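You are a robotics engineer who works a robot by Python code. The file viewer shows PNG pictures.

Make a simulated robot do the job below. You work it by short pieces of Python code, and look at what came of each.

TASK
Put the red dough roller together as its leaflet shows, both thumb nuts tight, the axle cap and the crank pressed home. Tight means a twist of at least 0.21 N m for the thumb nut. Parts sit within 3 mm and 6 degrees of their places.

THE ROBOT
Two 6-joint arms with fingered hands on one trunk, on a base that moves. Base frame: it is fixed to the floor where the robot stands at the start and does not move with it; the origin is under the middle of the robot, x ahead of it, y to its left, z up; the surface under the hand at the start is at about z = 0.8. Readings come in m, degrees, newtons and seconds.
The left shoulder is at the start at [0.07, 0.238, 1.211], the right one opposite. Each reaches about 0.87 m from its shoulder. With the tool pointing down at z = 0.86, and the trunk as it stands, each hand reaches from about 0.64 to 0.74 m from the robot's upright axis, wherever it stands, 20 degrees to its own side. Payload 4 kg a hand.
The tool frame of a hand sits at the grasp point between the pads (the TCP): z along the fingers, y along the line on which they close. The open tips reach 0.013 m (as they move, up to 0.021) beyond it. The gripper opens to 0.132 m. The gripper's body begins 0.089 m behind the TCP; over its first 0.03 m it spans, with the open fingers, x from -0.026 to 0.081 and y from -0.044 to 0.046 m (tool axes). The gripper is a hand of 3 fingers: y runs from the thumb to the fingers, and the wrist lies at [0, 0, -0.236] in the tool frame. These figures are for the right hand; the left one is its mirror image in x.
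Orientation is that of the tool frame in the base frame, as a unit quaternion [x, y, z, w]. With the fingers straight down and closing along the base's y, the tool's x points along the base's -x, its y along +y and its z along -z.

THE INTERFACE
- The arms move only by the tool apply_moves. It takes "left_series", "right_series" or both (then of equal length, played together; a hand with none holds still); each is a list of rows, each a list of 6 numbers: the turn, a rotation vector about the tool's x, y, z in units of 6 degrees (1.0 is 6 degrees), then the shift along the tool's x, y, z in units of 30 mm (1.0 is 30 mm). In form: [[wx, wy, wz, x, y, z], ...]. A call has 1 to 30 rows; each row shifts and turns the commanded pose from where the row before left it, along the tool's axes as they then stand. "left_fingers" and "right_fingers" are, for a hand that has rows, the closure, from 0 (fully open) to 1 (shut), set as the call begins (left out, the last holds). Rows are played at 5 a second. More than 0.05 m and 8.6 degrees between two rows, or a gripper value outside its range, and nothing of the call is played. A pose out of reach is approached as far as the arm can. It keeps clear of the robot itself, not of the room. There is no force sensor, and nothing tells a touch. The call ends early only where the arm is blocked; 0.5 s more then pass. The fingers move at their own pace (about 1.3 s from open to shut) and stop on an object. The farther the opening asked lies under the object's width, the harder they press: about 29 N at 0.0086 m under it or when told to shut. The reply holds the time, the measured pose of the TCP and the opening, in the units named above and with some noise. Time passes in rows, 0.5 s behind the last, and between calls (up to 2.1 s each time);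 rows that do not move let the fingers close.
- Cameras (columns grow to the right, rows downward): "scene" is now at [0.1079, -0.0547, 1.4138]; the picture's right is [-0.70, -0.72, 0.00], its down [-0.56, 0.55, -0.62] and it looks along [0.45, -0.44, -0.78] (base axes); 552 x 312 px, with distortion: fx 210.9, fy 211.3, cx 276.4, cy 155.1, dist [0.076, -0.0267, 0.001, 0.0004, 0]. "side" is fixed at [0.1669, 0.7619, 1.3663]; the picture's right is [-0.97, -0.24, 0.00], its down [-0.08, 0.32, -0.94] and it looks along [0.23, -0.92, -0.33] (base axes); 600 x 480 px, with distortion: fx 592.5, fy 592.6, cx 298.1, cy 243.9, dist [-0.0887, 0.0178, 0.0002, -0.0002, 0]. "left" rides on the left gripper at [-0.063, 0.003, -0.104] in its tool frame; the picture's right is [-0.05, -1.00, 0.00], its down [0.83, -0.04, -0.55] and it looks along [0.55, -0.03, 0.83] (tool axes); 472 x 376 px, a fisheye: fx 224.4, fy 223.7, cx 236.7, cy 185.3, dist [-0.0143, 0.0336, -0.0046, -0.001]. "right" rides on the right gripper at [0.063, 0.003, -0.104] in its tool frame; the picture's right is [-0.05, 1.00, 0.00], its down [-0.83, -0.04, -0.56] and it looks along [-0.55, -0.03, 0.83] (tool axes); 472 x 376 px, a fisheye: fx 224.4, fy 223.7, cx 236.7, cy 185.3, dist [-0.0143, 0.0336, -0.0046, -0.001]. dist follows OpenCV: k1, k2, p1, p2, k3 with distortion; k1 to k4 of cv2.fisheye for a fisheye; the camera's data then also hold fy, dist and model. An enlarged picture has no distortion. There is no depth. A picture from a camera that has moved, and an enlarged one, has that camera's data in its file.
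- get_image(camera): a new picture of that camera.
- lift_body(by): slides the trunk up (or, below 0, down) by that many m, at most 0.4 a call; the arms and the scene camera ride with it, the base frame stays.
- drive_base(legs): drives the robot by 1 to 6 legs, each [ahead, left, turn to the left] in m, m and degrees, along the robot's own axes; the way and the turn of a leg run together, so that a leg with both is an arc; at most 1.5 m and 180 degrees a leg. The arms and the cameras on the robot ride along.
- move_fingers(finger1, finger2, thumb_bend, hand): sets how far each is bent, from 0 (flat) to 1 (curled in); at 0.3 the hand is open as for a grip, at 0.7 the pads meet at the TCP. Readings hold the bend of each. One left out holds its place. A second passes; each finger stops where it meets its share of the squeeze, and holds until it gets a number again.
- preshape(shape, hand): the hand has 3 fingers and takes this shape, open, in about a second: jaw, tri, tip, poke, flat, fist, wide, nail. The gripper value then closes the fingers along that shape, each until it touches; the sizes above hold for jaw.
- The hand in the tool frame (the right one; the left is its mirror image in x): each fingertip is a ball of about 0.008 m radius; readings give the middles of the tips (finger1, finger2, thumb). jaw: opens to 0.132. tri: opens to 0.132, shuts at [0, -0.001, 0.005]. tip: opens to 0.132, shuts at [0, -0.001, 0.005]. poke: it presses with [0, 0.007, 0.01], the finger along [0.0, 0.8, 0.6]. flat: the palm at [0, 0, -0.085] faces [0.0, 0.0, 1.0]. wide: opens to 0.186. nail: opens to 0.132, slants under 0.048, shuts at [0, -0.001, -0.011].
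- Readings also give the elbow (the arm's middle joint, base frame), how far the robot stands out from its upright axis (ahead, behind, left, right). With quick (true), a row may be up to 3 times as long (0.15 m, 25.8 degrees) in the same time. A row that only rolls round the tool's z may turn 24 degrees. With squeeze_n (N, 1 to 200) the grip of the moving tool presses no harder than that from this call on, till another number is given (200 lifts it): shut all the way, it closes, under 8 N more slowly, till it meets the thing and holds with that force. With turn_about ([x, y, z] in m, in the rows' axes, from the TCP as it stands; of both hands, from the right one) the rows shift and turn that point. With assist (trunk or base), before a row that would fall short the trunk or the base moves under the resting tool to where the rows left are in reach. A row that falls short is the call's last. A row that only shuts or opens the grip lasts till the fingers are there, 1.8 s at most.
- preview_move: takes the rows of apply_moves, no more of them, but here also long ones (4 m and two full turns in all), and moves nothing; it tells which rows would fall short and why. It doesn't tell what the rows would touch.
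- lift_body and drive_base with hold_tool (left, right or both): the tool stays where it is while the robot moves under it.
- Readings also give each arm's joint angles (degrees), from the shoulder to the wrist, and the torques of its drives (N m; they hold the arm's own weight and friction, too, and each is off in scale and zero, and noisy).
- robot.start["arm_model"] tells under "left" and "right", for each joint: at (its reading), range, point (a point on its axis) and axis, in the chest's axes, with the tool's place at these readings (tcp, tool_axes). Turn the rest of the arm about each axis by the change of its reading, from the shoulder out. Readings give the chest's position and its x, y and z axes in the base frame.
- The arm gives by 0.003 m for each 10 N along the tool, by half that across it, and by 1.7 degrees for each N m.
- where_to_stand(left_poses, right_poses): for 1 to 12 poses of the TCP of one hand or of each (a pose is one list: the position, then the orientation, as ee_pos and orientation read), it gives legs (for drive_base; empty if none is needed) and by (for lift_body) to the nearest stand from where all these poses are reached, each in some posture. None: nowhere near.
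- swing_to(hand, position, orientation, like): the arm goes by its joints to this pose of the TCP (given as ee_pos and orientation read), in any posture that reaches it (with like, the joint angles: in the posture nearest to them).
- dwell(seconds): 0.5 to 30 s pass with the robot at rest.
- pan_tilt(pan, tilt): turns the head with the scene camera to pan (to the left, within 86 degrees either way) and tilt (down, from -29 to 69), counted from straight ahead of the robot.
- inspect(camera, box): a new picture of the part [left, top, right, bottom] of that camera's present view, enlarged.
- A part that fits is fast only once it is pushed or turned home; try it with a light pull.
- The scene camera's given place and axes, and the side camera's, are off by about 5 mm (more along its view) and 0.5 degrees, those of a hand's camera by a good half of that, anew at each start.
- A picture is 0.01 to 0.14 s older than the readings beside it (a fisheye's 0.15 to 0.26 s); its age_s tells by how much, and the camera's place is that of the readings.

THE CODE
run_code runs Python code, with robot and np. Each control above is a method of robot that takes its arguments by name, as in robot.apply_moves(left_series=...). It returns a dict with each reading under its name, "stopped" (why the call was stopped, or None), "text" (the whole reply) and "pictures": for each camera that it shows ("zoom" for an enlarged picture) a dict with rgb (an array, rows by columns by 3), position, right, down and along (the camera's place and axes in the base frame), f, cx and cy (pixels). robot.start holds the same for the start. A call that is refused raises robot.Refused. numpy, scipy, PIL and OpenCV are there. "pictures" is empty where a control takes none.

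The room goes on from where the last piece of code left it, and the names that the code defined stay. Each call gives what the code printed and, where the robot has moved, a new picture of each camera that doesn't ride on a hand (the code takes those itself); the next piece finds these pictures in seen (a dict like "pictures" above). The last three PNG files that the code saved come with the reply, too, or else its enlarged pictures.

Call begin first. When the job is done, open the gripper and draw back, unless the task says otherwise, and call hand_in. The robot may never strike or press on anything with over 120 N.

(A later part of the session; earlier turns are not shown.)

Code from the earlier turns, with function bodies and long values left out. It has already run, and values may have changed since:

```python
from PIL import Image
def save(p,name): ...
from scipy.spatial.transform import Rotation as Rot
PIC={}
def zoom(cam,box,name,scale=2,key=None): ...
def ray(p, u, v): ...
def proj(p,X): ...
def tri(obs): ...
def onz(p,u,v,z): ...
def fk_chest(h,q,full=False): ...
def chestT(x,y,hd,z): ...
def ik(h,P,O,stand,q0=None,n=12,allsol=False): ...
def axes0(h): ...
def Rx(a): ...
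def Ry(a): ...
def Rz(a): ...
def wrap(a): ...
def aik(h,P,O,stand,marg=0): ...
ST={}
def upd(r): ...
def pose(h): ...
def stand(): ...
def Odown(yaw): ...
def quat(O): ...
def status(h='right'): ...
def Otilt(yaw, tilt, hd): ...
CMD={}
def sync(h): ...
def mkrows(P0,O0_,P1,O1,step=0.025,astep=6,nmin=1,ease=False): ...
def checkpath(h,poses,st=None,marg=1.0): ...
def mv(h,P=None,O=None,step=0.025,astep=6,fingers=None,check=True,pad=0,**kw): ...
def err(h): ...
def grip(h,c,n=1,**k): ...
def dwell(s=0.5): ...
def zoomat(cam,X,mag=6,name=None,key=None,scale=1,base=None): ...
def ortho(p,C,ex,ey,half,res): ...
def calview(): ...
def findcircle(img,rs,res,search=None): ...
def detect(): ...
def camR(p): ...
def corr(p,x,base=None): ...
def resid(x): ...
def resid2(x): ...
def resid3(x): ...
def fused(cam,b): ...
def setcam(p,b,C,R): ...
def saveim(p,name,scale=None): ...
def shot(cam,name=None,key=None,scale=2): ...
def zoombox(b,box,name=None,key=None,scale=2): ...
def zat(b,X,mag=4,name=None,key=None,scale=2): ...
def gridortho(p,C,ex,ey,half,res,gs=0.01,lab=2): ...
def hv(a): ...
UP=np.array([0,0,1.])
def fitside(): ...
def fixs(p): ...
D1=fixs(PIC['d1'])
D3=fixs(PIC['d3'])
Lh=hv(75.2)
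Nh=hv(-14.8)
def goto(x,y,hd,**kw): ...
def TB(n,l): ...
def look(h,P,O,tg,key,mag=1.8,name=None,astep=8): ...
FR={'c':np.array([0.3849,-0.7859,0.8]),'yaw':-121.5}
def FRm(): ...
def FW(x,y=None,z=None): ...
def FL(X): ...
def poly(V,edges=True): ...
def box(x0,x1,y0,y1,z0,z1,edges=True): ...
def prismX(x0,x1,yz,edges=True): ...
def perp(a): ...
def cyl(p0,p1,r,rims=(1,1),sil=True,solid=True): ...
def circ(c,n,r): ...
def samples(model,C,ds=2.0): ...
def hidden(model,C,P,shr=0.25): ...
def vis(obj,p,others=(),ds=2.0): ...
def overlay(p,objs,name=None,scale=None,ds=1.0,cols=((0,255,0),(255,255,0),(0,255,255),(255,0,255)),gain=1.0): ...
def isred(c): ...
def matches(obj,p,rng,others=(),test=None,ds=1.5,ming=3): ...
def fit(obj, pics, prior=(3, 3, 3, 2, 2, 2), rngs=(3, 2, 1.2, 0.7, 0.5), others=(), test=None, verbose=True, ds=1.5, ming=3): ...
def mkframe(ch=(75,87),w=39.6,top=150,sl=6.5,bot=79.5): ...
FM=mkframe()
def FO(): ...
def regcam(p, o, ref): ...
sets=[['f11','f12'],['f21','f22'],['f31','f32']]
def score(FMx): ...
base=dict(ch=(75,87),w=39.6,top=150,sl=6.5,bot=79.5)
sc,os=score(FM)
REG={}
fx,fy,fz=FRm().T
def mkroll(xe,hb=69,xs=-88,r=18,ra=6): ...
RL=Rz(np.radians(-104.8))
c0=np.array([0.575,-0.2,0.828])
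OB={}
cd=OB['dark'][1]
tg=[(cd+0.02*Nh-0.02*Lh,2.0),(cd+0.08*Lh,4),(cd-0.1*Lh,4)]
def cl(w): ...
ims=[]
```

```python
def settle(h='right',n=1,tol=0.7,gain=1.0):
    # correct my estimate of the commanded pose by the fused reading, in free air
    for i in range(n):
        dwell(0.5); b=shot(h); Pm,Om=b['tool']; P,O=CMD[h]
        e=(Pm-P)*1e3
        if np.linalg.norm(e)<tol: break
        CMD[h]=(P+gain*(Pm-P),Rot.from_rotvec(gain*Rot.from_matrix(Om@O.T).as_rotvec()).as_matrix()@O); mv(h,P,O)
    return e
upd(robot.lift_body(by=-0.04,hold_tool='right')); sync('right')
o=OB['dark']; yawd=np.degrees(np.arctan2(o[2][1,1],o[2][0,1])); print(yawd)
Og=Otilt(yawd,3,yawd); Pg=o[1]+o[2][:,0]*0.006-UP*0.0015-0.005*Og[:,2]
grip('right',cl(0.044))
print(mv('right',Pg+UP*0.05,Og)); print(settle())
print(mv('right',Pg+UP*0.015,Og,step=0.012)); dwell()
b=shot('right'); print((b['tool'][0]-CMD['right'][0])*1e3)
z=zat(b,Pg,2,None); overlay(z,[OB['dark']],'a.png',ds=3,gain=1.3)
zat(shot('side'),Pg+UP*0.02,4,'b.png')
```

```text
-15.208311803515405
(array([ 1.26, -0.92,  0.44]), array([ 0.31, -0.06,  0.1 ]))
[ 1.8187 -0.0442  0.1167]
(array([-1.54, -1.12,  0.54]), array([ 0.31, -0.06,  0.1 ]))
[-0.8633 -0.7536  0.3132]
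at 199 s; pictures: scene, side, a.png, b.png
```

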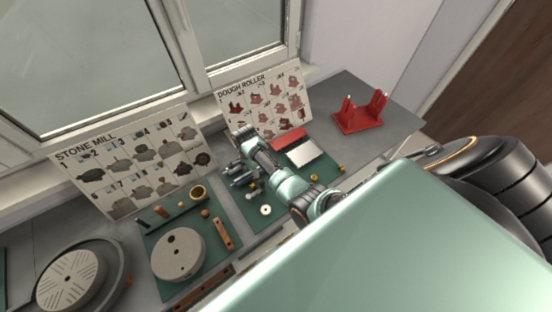

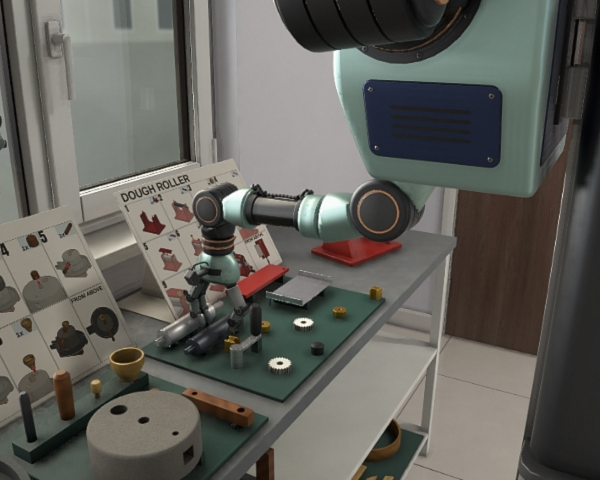

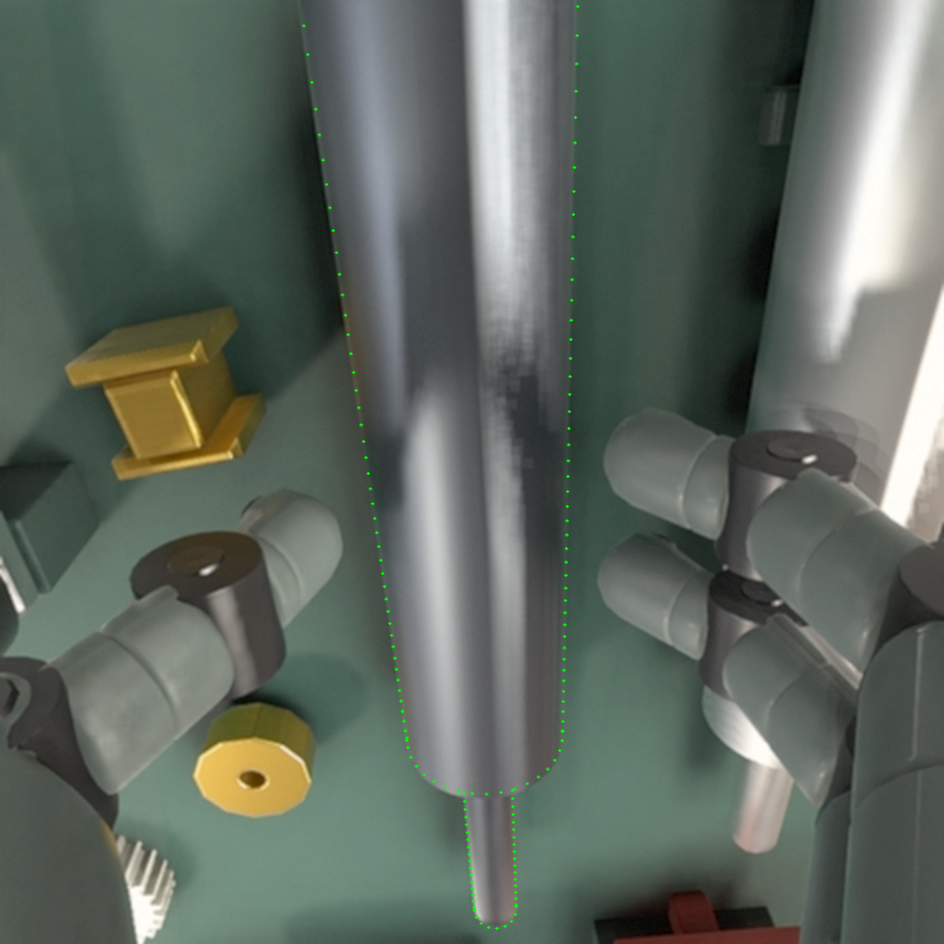

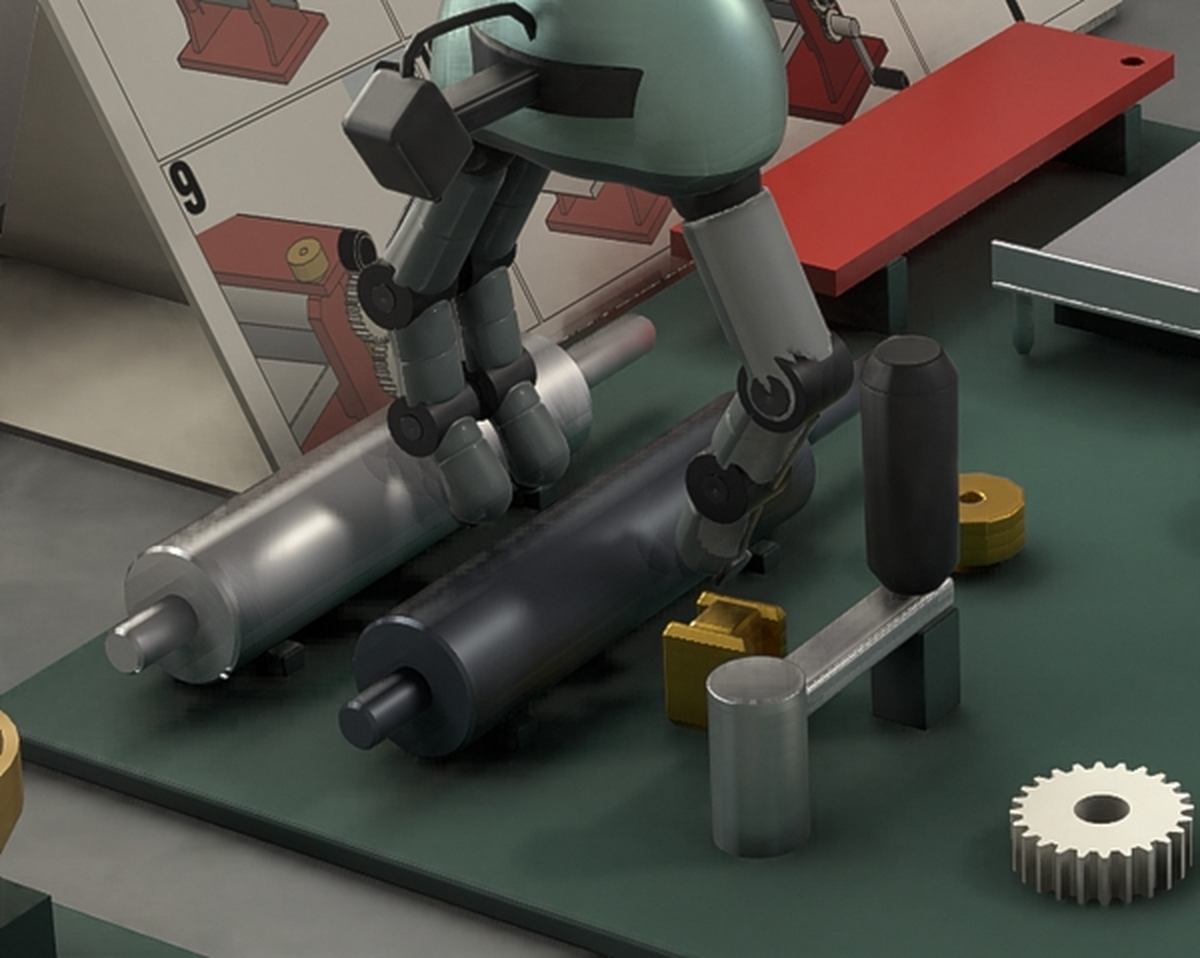

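```python
print(mv('right',Pg,Og,step=0.008)); dwell()
t0=ST['right_joint torques']
grip('right',1.0,2); dwell(0.5); print(ST['right_gripper_width'],ST['right_fingertips'],err('right'))
print(mv('right',Pg+UP*0.025,Og,step=0.006)); dwell()
print(ST['right_gripper_width'],ST['right_fingertips'],t0,ST['right_joint torques'])
def totool(o,T): return (o[0],T[1].T@(o[1]-T[0]),T[1].T@o[2])
def toworld(o,T): return (o[0],T[0]+T[1]@o[1],T[1]@o[2])
def oprint(o,ref=None):
    c,R=(o[1],o[2]) if ref is None else (ref[1].T@(o[1]-ref[0]),ref[1].T@o[2])
    print('c',(c*1e3).round(2),'X',R[:,0],'Y',R[:,1],'Z',R[:,2])
OB['dark']=(mkroll(139,69.3,-89.3),*OB['dark'][1:]); OB['silver']=(mkroll(116,69.3,-89.3),*OB['silver'][1:])
H=totool(OB['dark'],(Pg,Og)); oprint(H)
b=shot('right'); o=toworld(H,b['tool']); s=shot('side')
z1=zat(b,o[1]+0.03*o[2][:,0],2); z2=zat(b,o[1]-0.06*o[2][:,0],3); z3=zat(s,o[1],4)
o=fit(o,[z1,z2,z3],prior=(3,3,3,0,3,3)); H=totool(o,b['tool']); oprint(H); oprint(o)
overlay(z1,[o],'a.png',ds=3,gain=1.3); overlay(z3,[o],'b.png',ds=3,gain=1.3)
```

```text
(array([-1.04, -0.02,  0.04]), array([ 0.31, -0.06,  0.1 ]))
0.0304 [[0.0128, 0.0229, 0.005], [-0.0123, 0.0226, 0.0051], [-0.0002, -0.0235, 0.003]] (array([-1.14, -0.32, -0.26]), array([0.24, 0.02, 0.17]))
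(array([-0.74, -0.62, -0.16]), array([0.23, 0.03, 0.26]))
0.0304 [[0.0128, 0.0229, 0.005], [-0.0123, 0.0226, 0.0051], [-0.0002, -0.0235, 0.003]] [11.06, -1.28, 0.21, 6.03, -0.14, -0.18, 0.02] [12.94, -1.77, 0.29, 7.32, -0.1, -0.09, 0.03]
c [6.   0.08 3.52] X [-1.      0.0002 -0.0035] Y [-0.      0.9986  0.0523] Z [ 0.0035  0.0523 -0.9986]
fit d [-0.49  0.    1.9   0.   -0.16  0.03] n [257, 111, 366] med 0.114
c [6.49 0.18 1.62] X [-1.      0.0008 -0.0063] Y [0.0004 0.9986 0.0523] Z [ 0.0063  0.0523 -0.9986]
c [ 567.21 -187.51  854.45] X [-0.2598 -0.9657  0.0027] Y [ 0.9657 -0.2598 -0.0002] Z [0.0009 0.0026 1.    ]
at 205 s; pictures: scene, side, a.png, b.png
```

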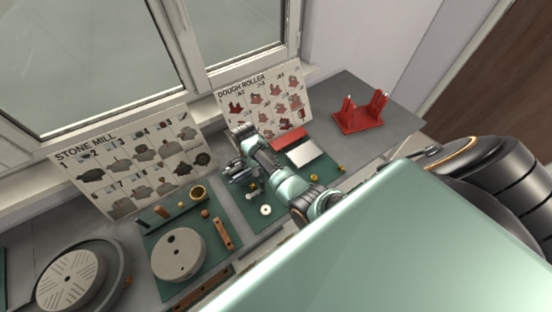

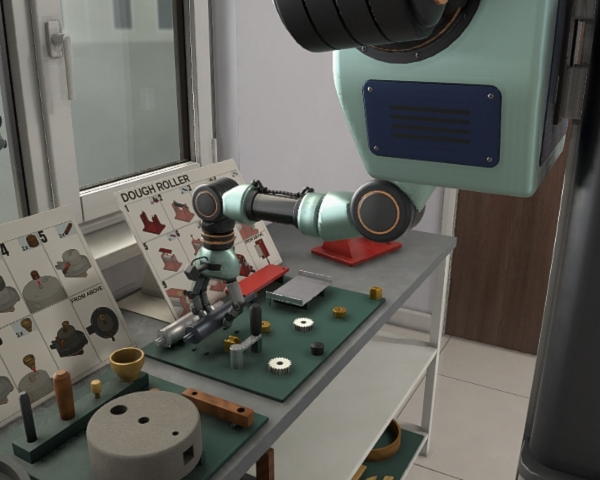

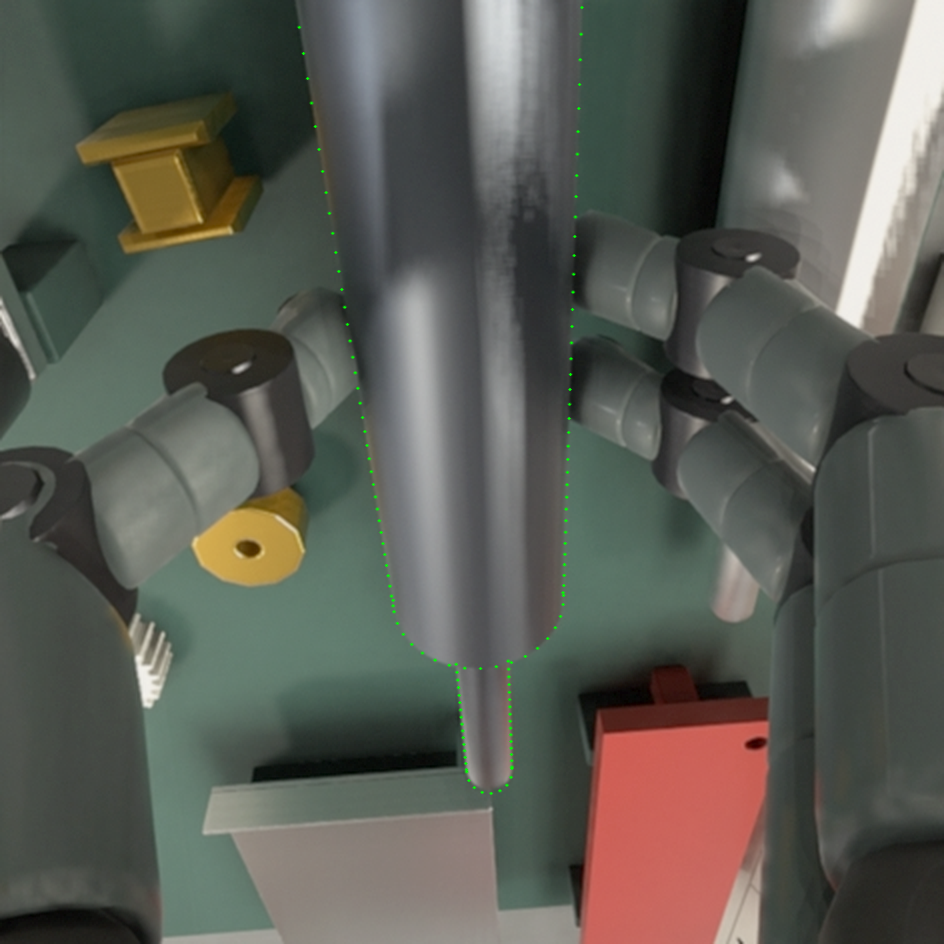

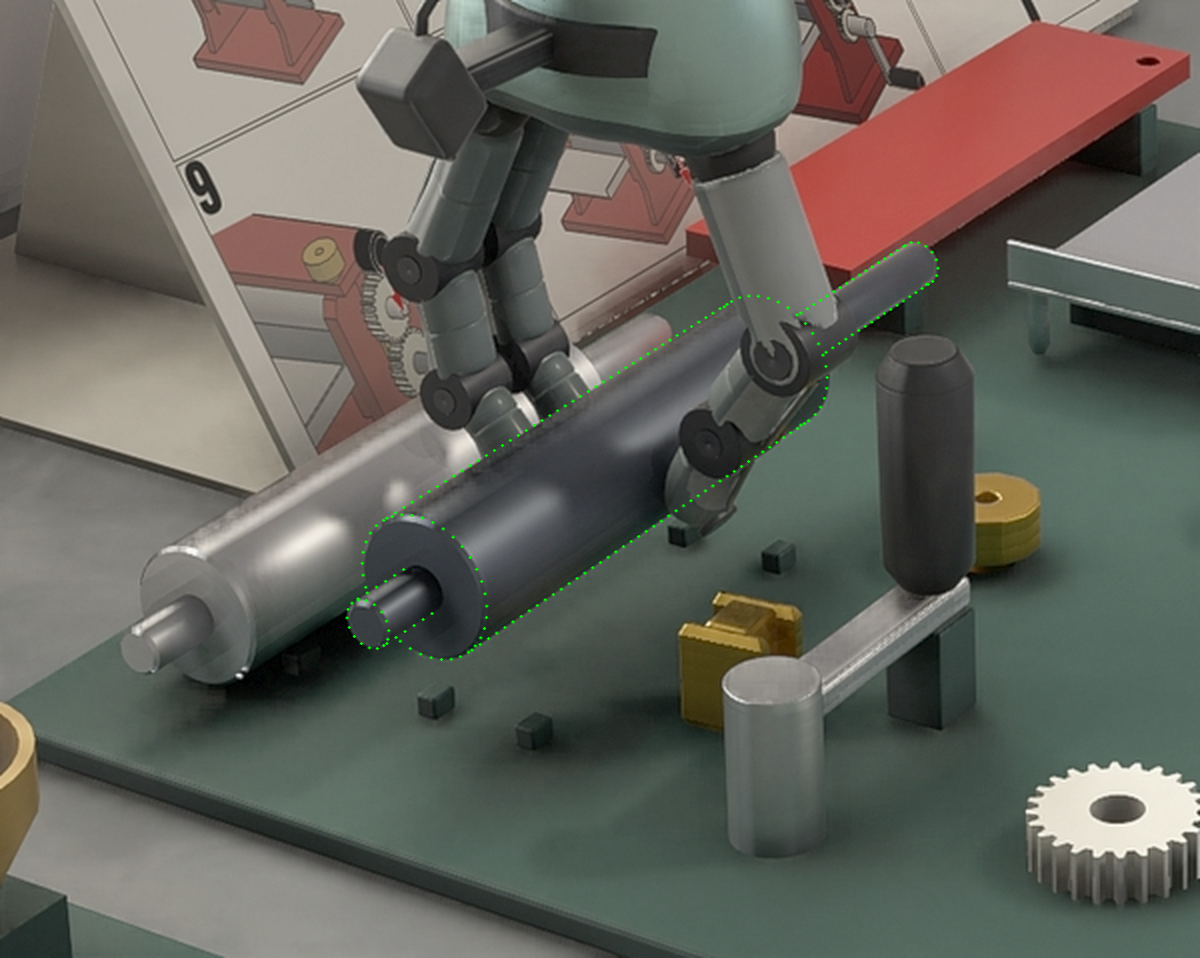

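```python
def rel(x,y,z):
    s=stand(); return np.array([s[0],s[1],0])+Rz(np.radians(s[2]))@np.array([x,y,z])
def trunk(z,hold=None):
    by=z-stand()[3]
    if abs(by)>0.004:
        upd(robot.lift_body(by=float(by),**({'hold_tool':hold} if hold else {}))); dwell(0.5); sync('right'); sync('left')
mv('right',Pg+UP*0.11,Og,step=0.015)
trunk(1.48)
mv('right',rel(0.44,-0.26,1.025),Otilt(yawd,3,yawd),step=0.015)
SB=(*TB(0.065,-0.41),-14.8)
goto(*SB)
def place(H,c,R):
    O=R@H[2].T; return np.array(c)-O@H[1],O
P,O=place(H,FW(0,0,200),FRm()); print(P,O,aik('right',P,O,stand()),aik('right',P-UP*0.115,O,stand()))
status()
```

```text
stand (-0.0419, -0.4002, -14.8, 1.4784)
[ 0.3813 -0.791   1.0016] [[ 0.5248  0.8499  0.0478]
 [ 0.8512 -0.5244 -0.0221]
 [ 0.0063  0.0523 -0.9986]] [array([  15.9564,    4.901 ,    0.    ,   89.8088,    4.359 , -102.7903,   16.7152])] [array([ 15.9406,   3.7284,   0.    ,  68.9753,   3.1391, -81.9719,  15.5751])]
right P [ 0.3201 -0.7615  1.025 ] x [ 0.2625  0.9649 -0.0085] y [ 0.9636 -0.2617  0.0539] z [ 0.0498 -0.0223 -0.9985] 
  q [4.2, 4.0, 0.0, 109.4, 3.8, -110.4, 1.6] w 0.0303 stand (-0.0419, -0.4002, -14.8, 1.4784)
at 216 s; pictures: scene, side
```

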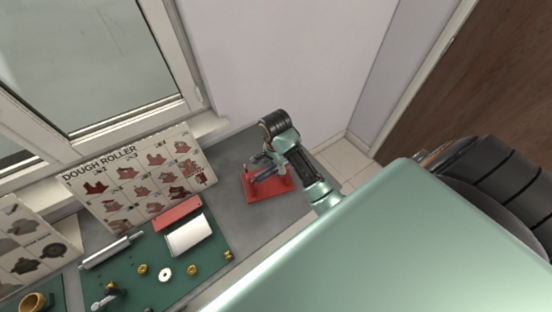

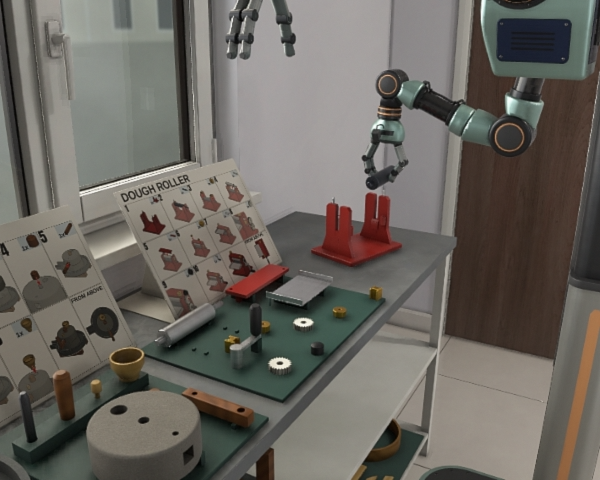

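```python
PLACED={}
def inframe(o,F=None):
    F=F or FO(); c=F[2].T@(o[1]-F[1])*1e3; R=F[2].T@o[2]; return c,R
def fprint(n,o,F=None):
    c,R=inframe(o,F); print(n,'in frame',c.round(2),'X',R[:,0],'Z',R[:,2])
def placed(F=None):
    F=F or FO(); return [(m,F[1]+F[2]@c*1e-3,F[2]@R) for m,c,R in PLACED.values()]
def handmeas(H,tg,prior=(1.5,1.5,1.5,1,1,1),test=None,fitF=True,h='right',rngs=(2,1.2,0.7,0.5),ming=3,fprior=(1,1,1,.1,.1,.15)):
    dwell(0.5); b=shot(h); o=toworld(H,b['tool'])
    zs=[z for z in(zat(b,X,m) for X,m in tg) if z is not None]
    if prior is not None: o=fit(o,zs,prior=prior,others=[FO()]+placed(),test=test,rngs=rngs,ming=ming)
    F=fit(FO(),zs,prior=fprior,others=[o]+placed(),test=isred,rngs=(2,1.2,0.7,0.5)) if fitF else FO()
    fprint('part',o,F); print('tool-cmd',((b['tool'][0]-CMD[h][0])@FRm()*1e3).round(2))
    return totool(o,b['tool']),o,F,zs,b
P,O=place(H,FW(0,0,200),FRm()); mv('right',P,O,step=0.015); settle()
P,O=place(H,FW(0,0,172),FRm()); mv('right',P,O,step=0.012)
tg=[(FW(-75,0,160),2.5),(FW(75,0,150),2.5),(FW(0,0,170),2.2)]
H,o,F,zs,b=handmeas(H,tg,prior=(1.5,1.5,1.5,0,1,1)); oprint(H)
overlay(zs[0],[o,F],'a.png',ds=2,gain=1.3); overlay(zs[1],[o,F],'b.png',ds=2,gain=1.3)
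z=zat(shot('side'),FW(0,0,140),5); overlay(z,[o,F],'c.png',ds=3)
```

```text
fit d [-0.1   0.01 -0.57 -0.   -0.61  0.02] n [129, 215, 207] med 0.062
fit d [ 0.09 -0.43 -0.04 -0.02  0.05 -0.05] n [244, 144, 144] med 0.077
part in frame [  0.15  -0.01 171.55] X [ 0.9999 -0.0048  0.0107] Z [-0.0107 -0.0029  0.9999]
tool-cmd [ 0.49 -0.43  0.07]
c [6.59 0.16 2.19] X [-0.9999  0.0017 -0.0168] Y [0.0008 0.9986 0.0523] Z [ 0.0169  0.0523 -0.9985]
at 219 s; pictures: scene, side, a.png, b.png, c.png
```

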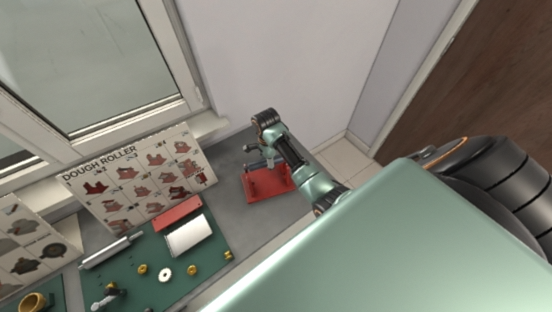

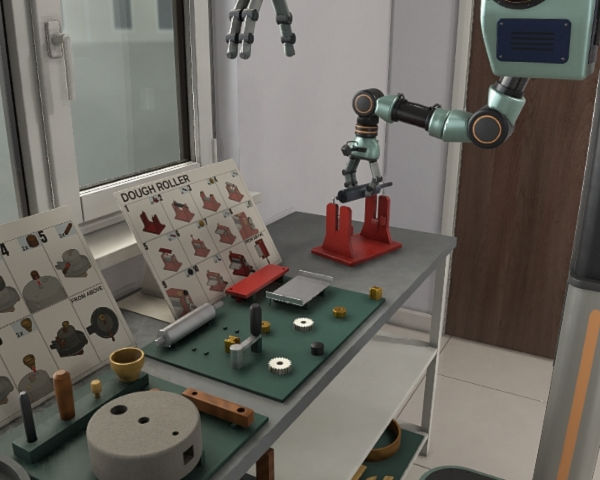

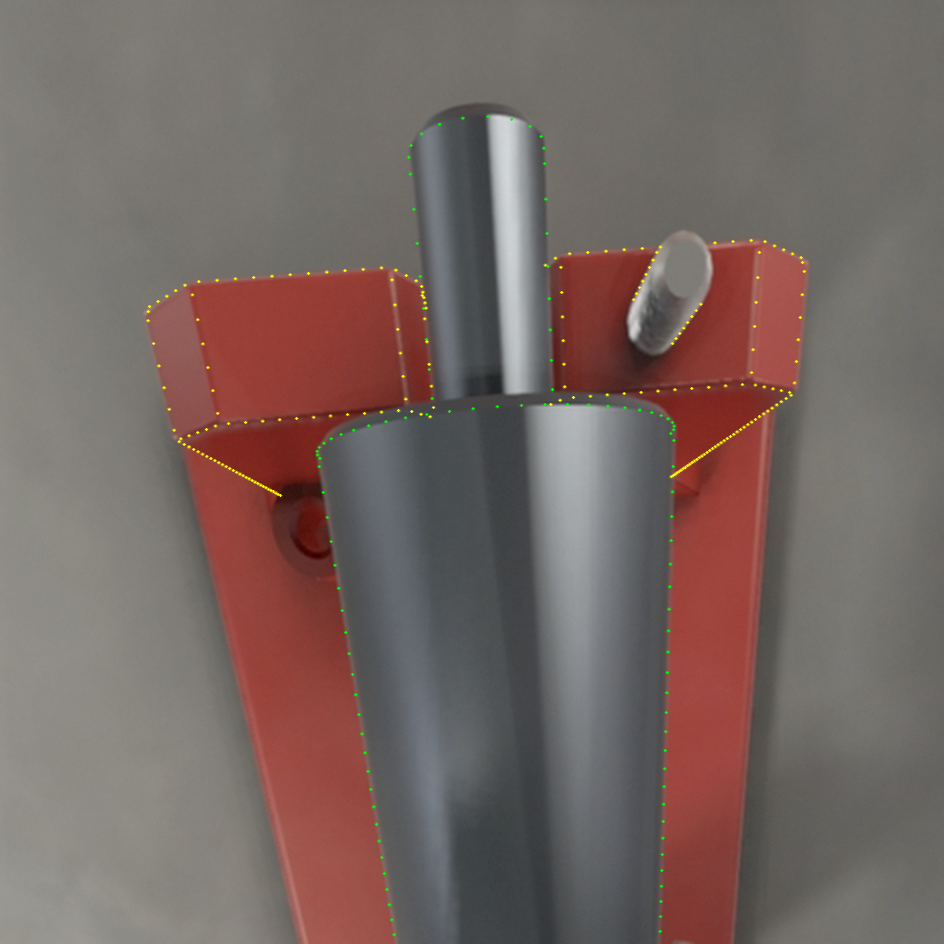

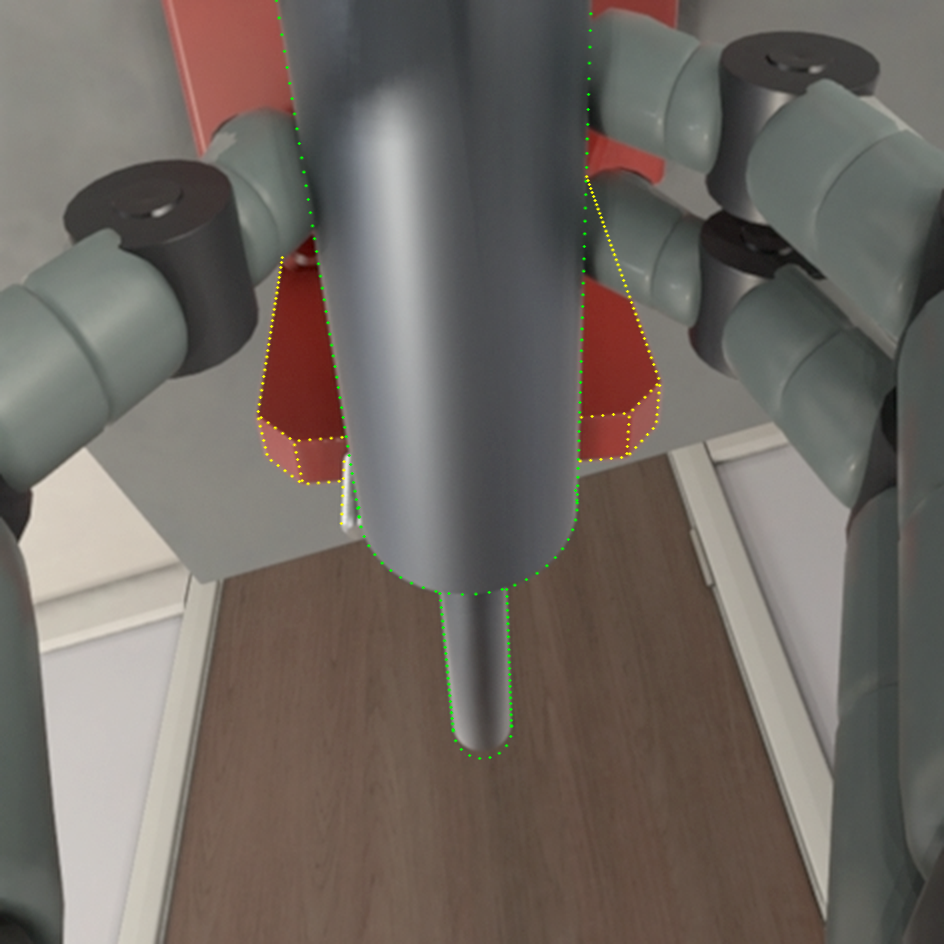

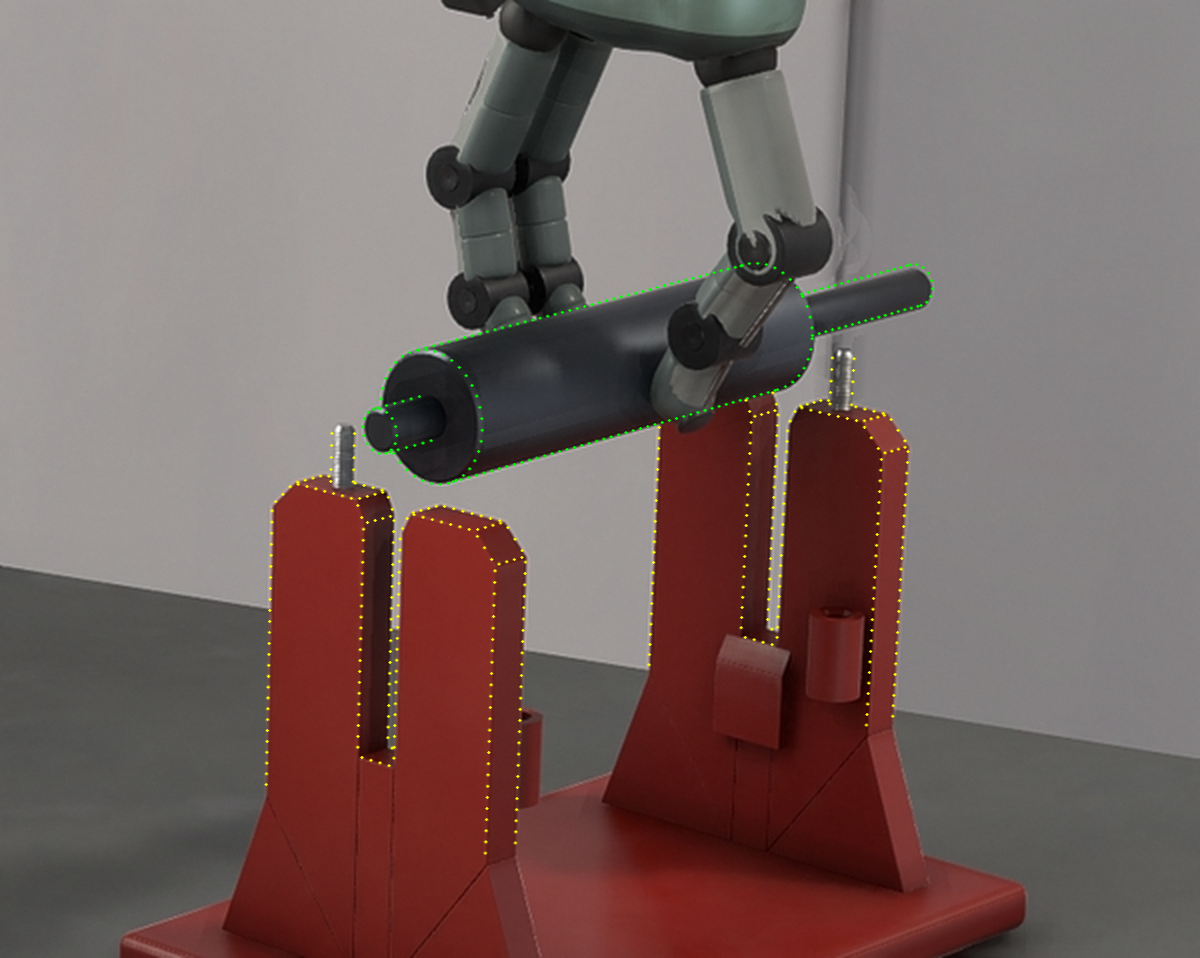

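```python
def adj(o,F,ct,Rt=None,h='right',rot=True,**kw):
    # move so that measured part o (relative to fitted frame F) reaches frame pose (ct mm, Rt)
    Rt=np.eye(3) if Rt is None else Rt
    c1=F[1]+F[2]@np.array(ct,float)*1e-3; dR=(F[2]@Rt)@o[2].T if rot else np.eye(3)
    P,O=CMD[h]
    return mv(h,c1+dR@(P-o[1]),dR@O,**kw)
adj(o,F,(0,0,165)); 
P,O=CMD['right']; print(mv('right',P-UP*0.03,O,step=0.005))
tg=[(FW(-75,0,145),2),(FW(75,0,140),2.5)]
H,o,F,zs,b=handmeas(H,tg,prior=(1,1,1,0,1,1))
adj(o,F,(0,0,102),step=0.006)
tg=[(FW(-75,0,135),1.7),(FW(75,0,125),2.5)]
H,o,F,zs,b=handmeas(H,tg,prior=(1,1,1,0,1,1))
overlay(zs[0],[o,F],'a.png',ds=2,gain=1.3)
z=zat(shot('side'),FW(0,0,130),5); overlay(z,[o,F],'c.png',ds=3); print(ST['right_joint torques'])
```

```text
(array([-2.81,  1.14,  1.25]), array([ 0.11,  0.13, -0.03]))
fit d [-0.01 -0.25  0.03  0.    0.15 -0.15] n [142, 192] med 0.067
fit d [ 0.26 -1.12  0.6  -0.04 -0.02 -0.02] n [282, 226] med 0.097
part in frame [  0.04  -0.56 135.93] X [ 1.      0.0004 -0.003 ] Z [0.003 0.004 1.   ]
tool-cmd [ 0.5  -1.35  1.63]
fit d [-0.32 -0.28  0.88 -0.    0.62  0.03] n [183] med 0.047
fit d [ 0.8   0.02  0.26  0.03 -0.02 -0.09] n [309] med 0.074
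part in frame [ -0.88   0.08 102.72] X [ 0.9999  0.002  -0.0106] Z [0.0106 0.     0.9999]
tool-cmd [0.48 0.01 1.13]
[11.01, 0.73, 0.24, 7.34, -0.08, -0.09, 0.04]
at 224 s; pictures: scene, side, a.png, c.png
```

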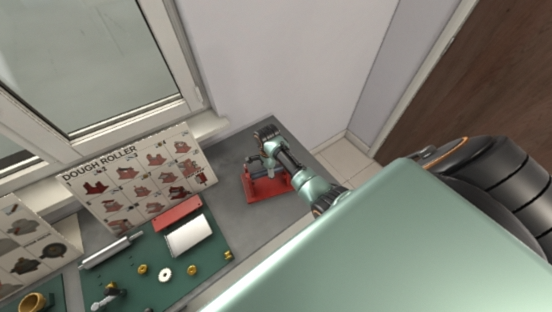

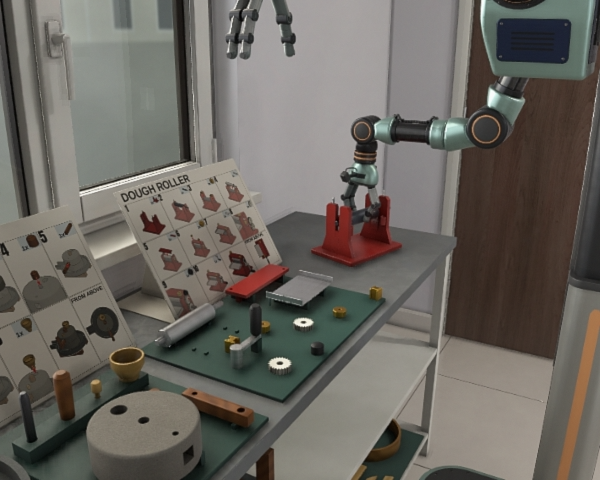

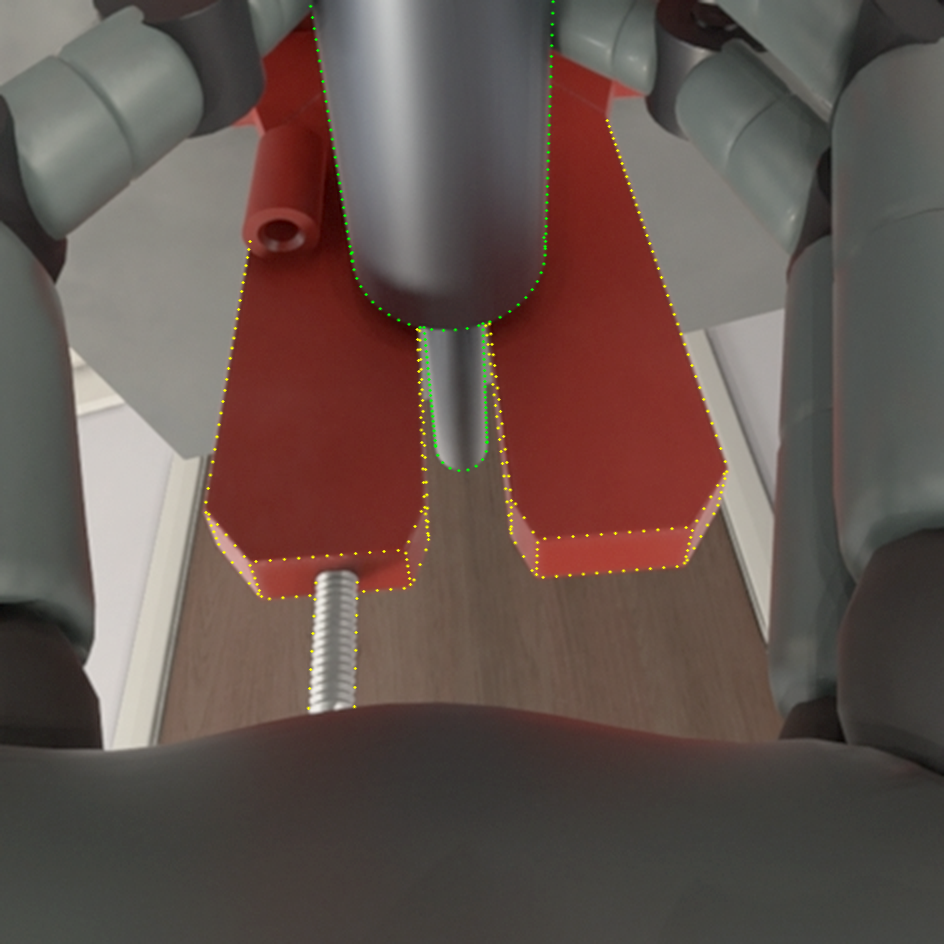

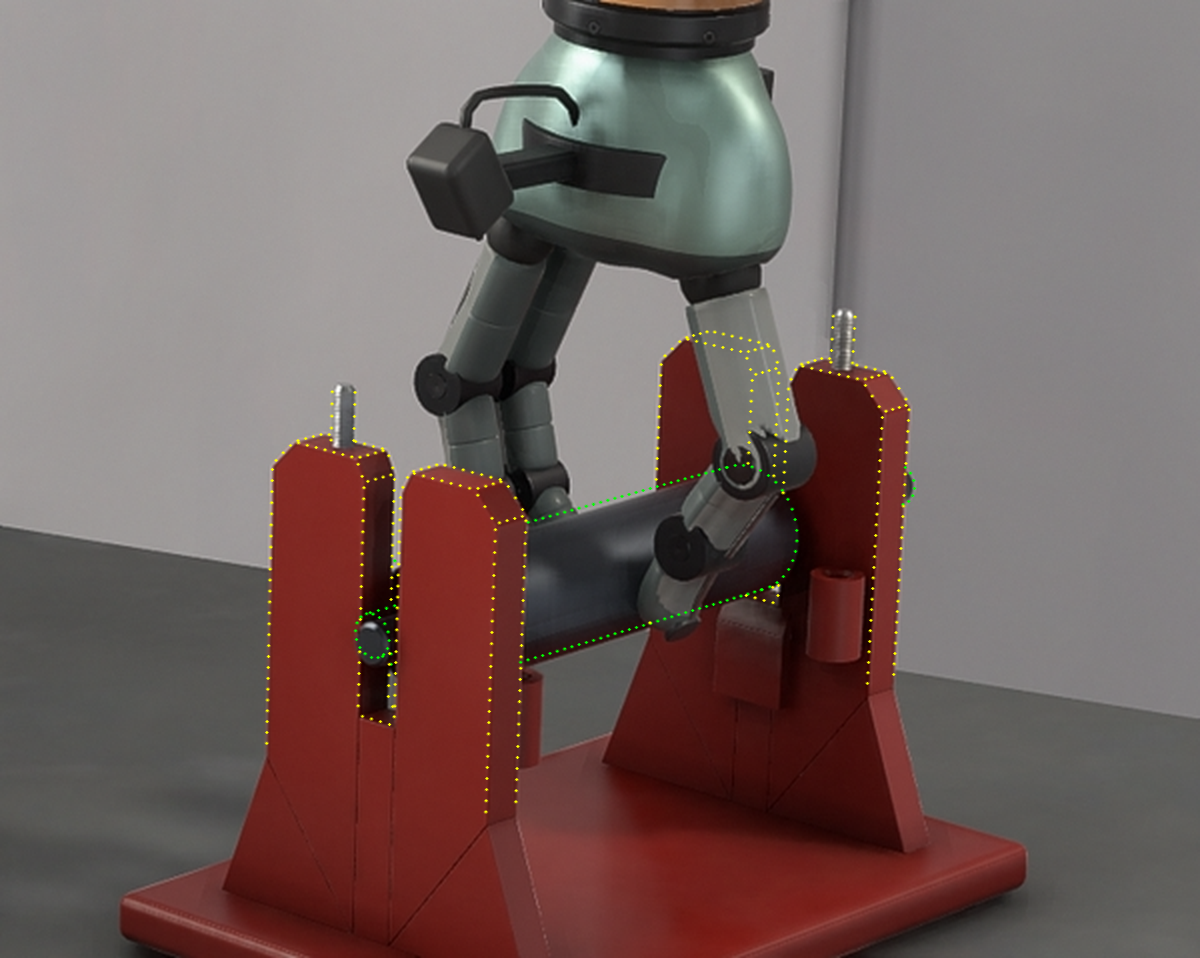

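```python
P,O=CMD['right']; print(mv('right',P-UP*0.008+fx*0.0005,O,step=0.004))
P,O=CMD['right']; print(mv('right',P-UP*0.0075,O,step=0.0025)); dwell(); print(ST['right_joint torques'],err('right'))
grip('right',cl(0.05),2); dwell(); print(ST['right_joint torques'],err('right'))
P,O=CMD['right']; mv('right',P+UP*0.11,O,step=0.015)
PLACED['dark']=(OB['dark'][0],np.array([0,0,85.5]),np.eye(3))
grip('right',0); dwell()
b=shot('right'); zs=[zat(b,FW(-75,0,120),3),zat(b,FW(70,0,110),3),zat(b,FW(0,0,100),2)]
F=fit(FO(),zs,prior=(1,1,1,.1,.1,.15),others=placed(),test=isred); o=fit(placed(F)[0],zs,prior=(2,1,2,0,1,.5),others=[F]); fprint('dark',o,F)
overlay(zs[2],[o,F],'a.png',ds=2,gain=1.3)
z=zat(shot('side'),FW(0,0,110),6); overlay(z,[FO()]+placed(),'c.png',ds=3)
```

```text
(array([-1.91,  0.42,  0.66]), array([-0.02,  0.01, -0.11]))
(array([-1.31,  0.72,  0.46]), array([-0.02,  0.01, -0.11]))
[11.05, 0.98, 0.37, 7.3, -0.1, -0.1, 0.04] (array([-1.21,  0.72,  0.56]), array([-0.02,  0.01, -0.11]))
[9.55, 0.7, 0.16, 5.78, -0.1, -0.14, 0.03] (array([-1.61,  1.02,  0.66]), array([-0.02,  0.01, -0.11]))
fit d [-0.46 -0.53  0.17 -0.03  0.07 -0.05] n [253, 405, 656] med 0.115
fit d [ 0.73  0.23 -1.06 -0.   -2.18  0.2 ] n [154, 209, 357] med 0.199
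dark in frame [ 0.73  0.23 84.44] X [0.9993 0.0036 0.0381] Z [-0.0381 -0.0001  0.9993]
at 233 s; pictures: scene, side, a.png, c.png
```

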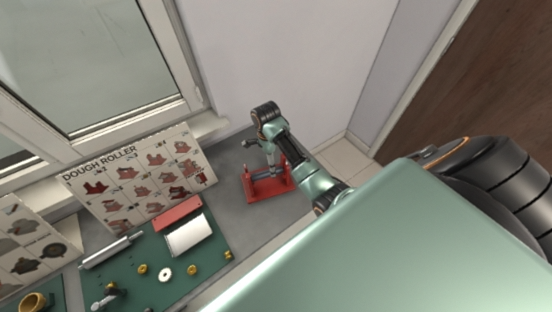

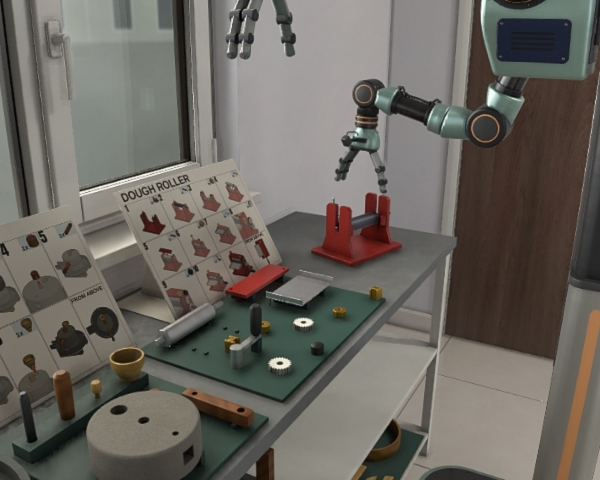

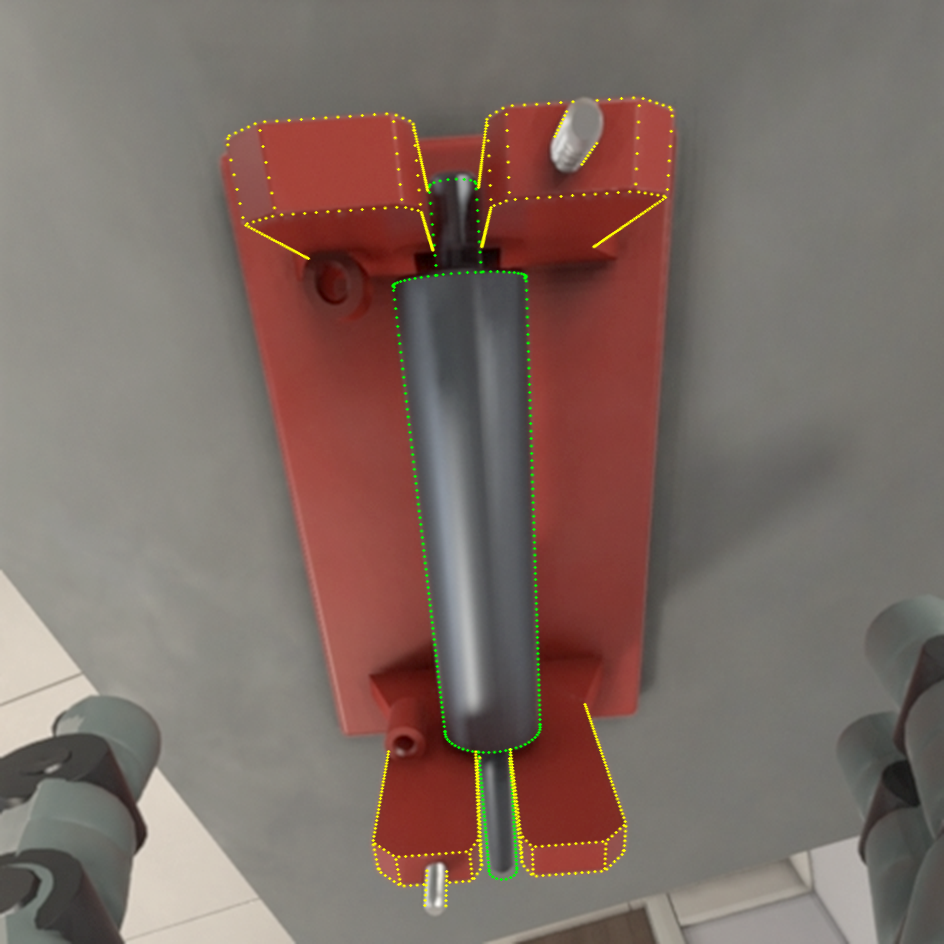

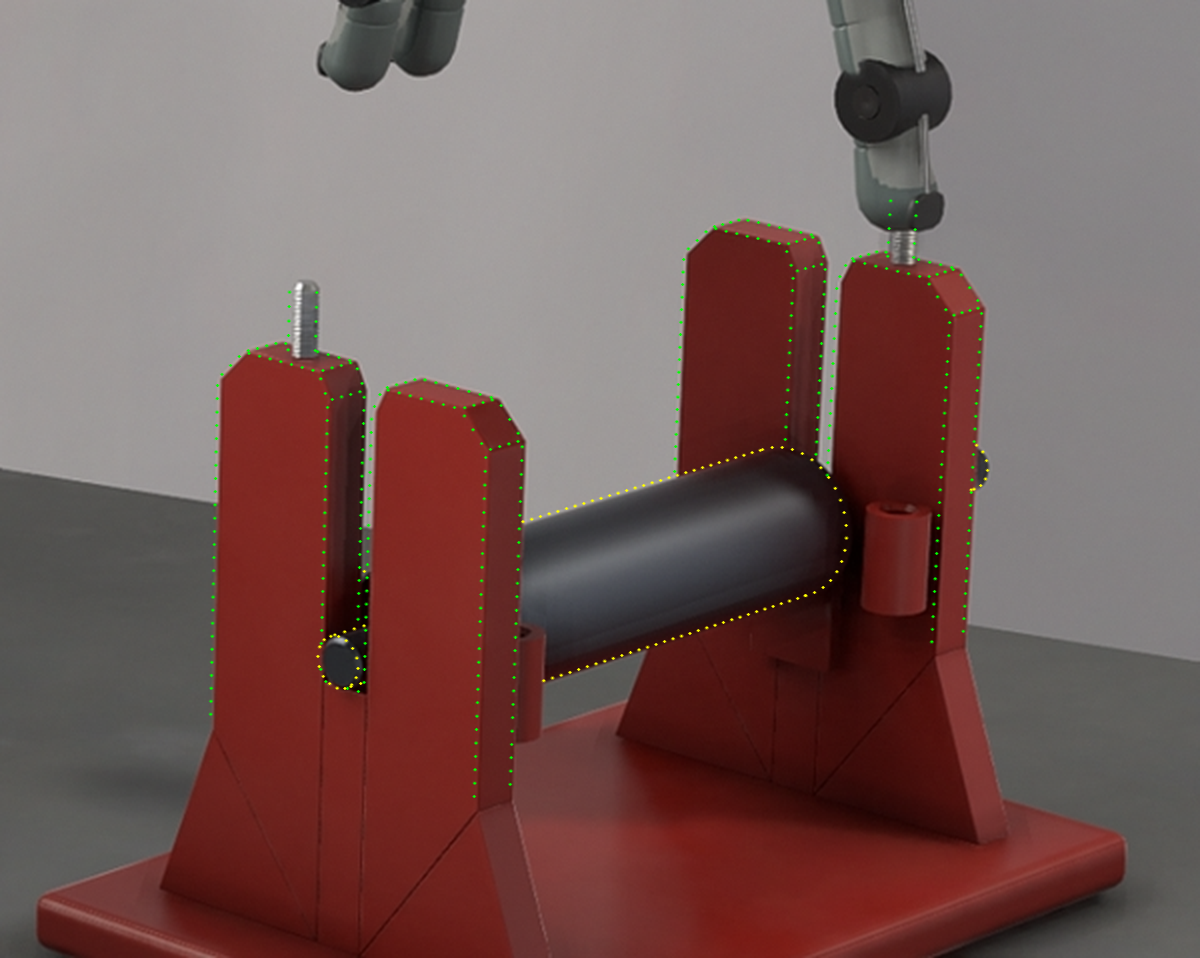

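```python
def carry(O=None,z=1.025):
    P,O0_=CMD['right']
    if P[2]<z-0.02: mv('right',[P[0],P[1],z-0.02],O0_,step=0.02)
    mv('right',rel(0.42,-0.26,z),O,step=0.02,astep=8)
carry(Otilt(0,5,-15))
goto(*TB(0.02,-0.13),-14.8)
c2=onz(D3,811,292,0.836); print(c2)
tg=[(c2,5)]
look('right',c2+UP*0.07,Odown(-15),tg,'sp1',name='a.png')
look('right',c2+UP*0.05+0.01*Nh,Odown(75),tg,'sp2',name='b.png')
look('right',c2+UP*0.04-0.03*Lh,Otilt(165,25,75),tg,'sp3',name='c.png')
```

```text
stand (-0.013, -0.1327, -14.9, 1.479)
[ 0.293  -0.4632  0.836 ]
Traceback (most recent call last):
  File "code40", line 12, in <module>
    look('right',c2+UP*0.04-0.03*Lh,Otilt(165,25,75),tg,'sp3',name='c.png')
    ~~~~^^^^^^^^^^^^^^^^^^^^^^^^^^^^^^^^^^^^^^^^^^^^^^^^^^^^^^^^^^^^^^^^^^^
  File "code27", line 4, in look
    mv(h,P,O,astep=astep); dwell(0.5); b=shot(h,key=key+'b')
    ~~^^^^^^^^^^^^^^^^^^^
  File "code14", line 28, in mv
    if not ok: raise RuntimeError(str(info))
               ^^^^^^^^^^^^^^^^^^^^^^^^^^^^^
RuntimeError: ('jump', 10, array([  -6.5982,   18.3032,    0.    ,   87.6337,   40.1618,  -79.1985, -169.0405]), array([  -5.4888,   19.2681,    0.    ,   85.3509, -136.8513,   79.9904,    2.1076]))
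at 243 s; pictures: scene, side, a.png, b.png
```

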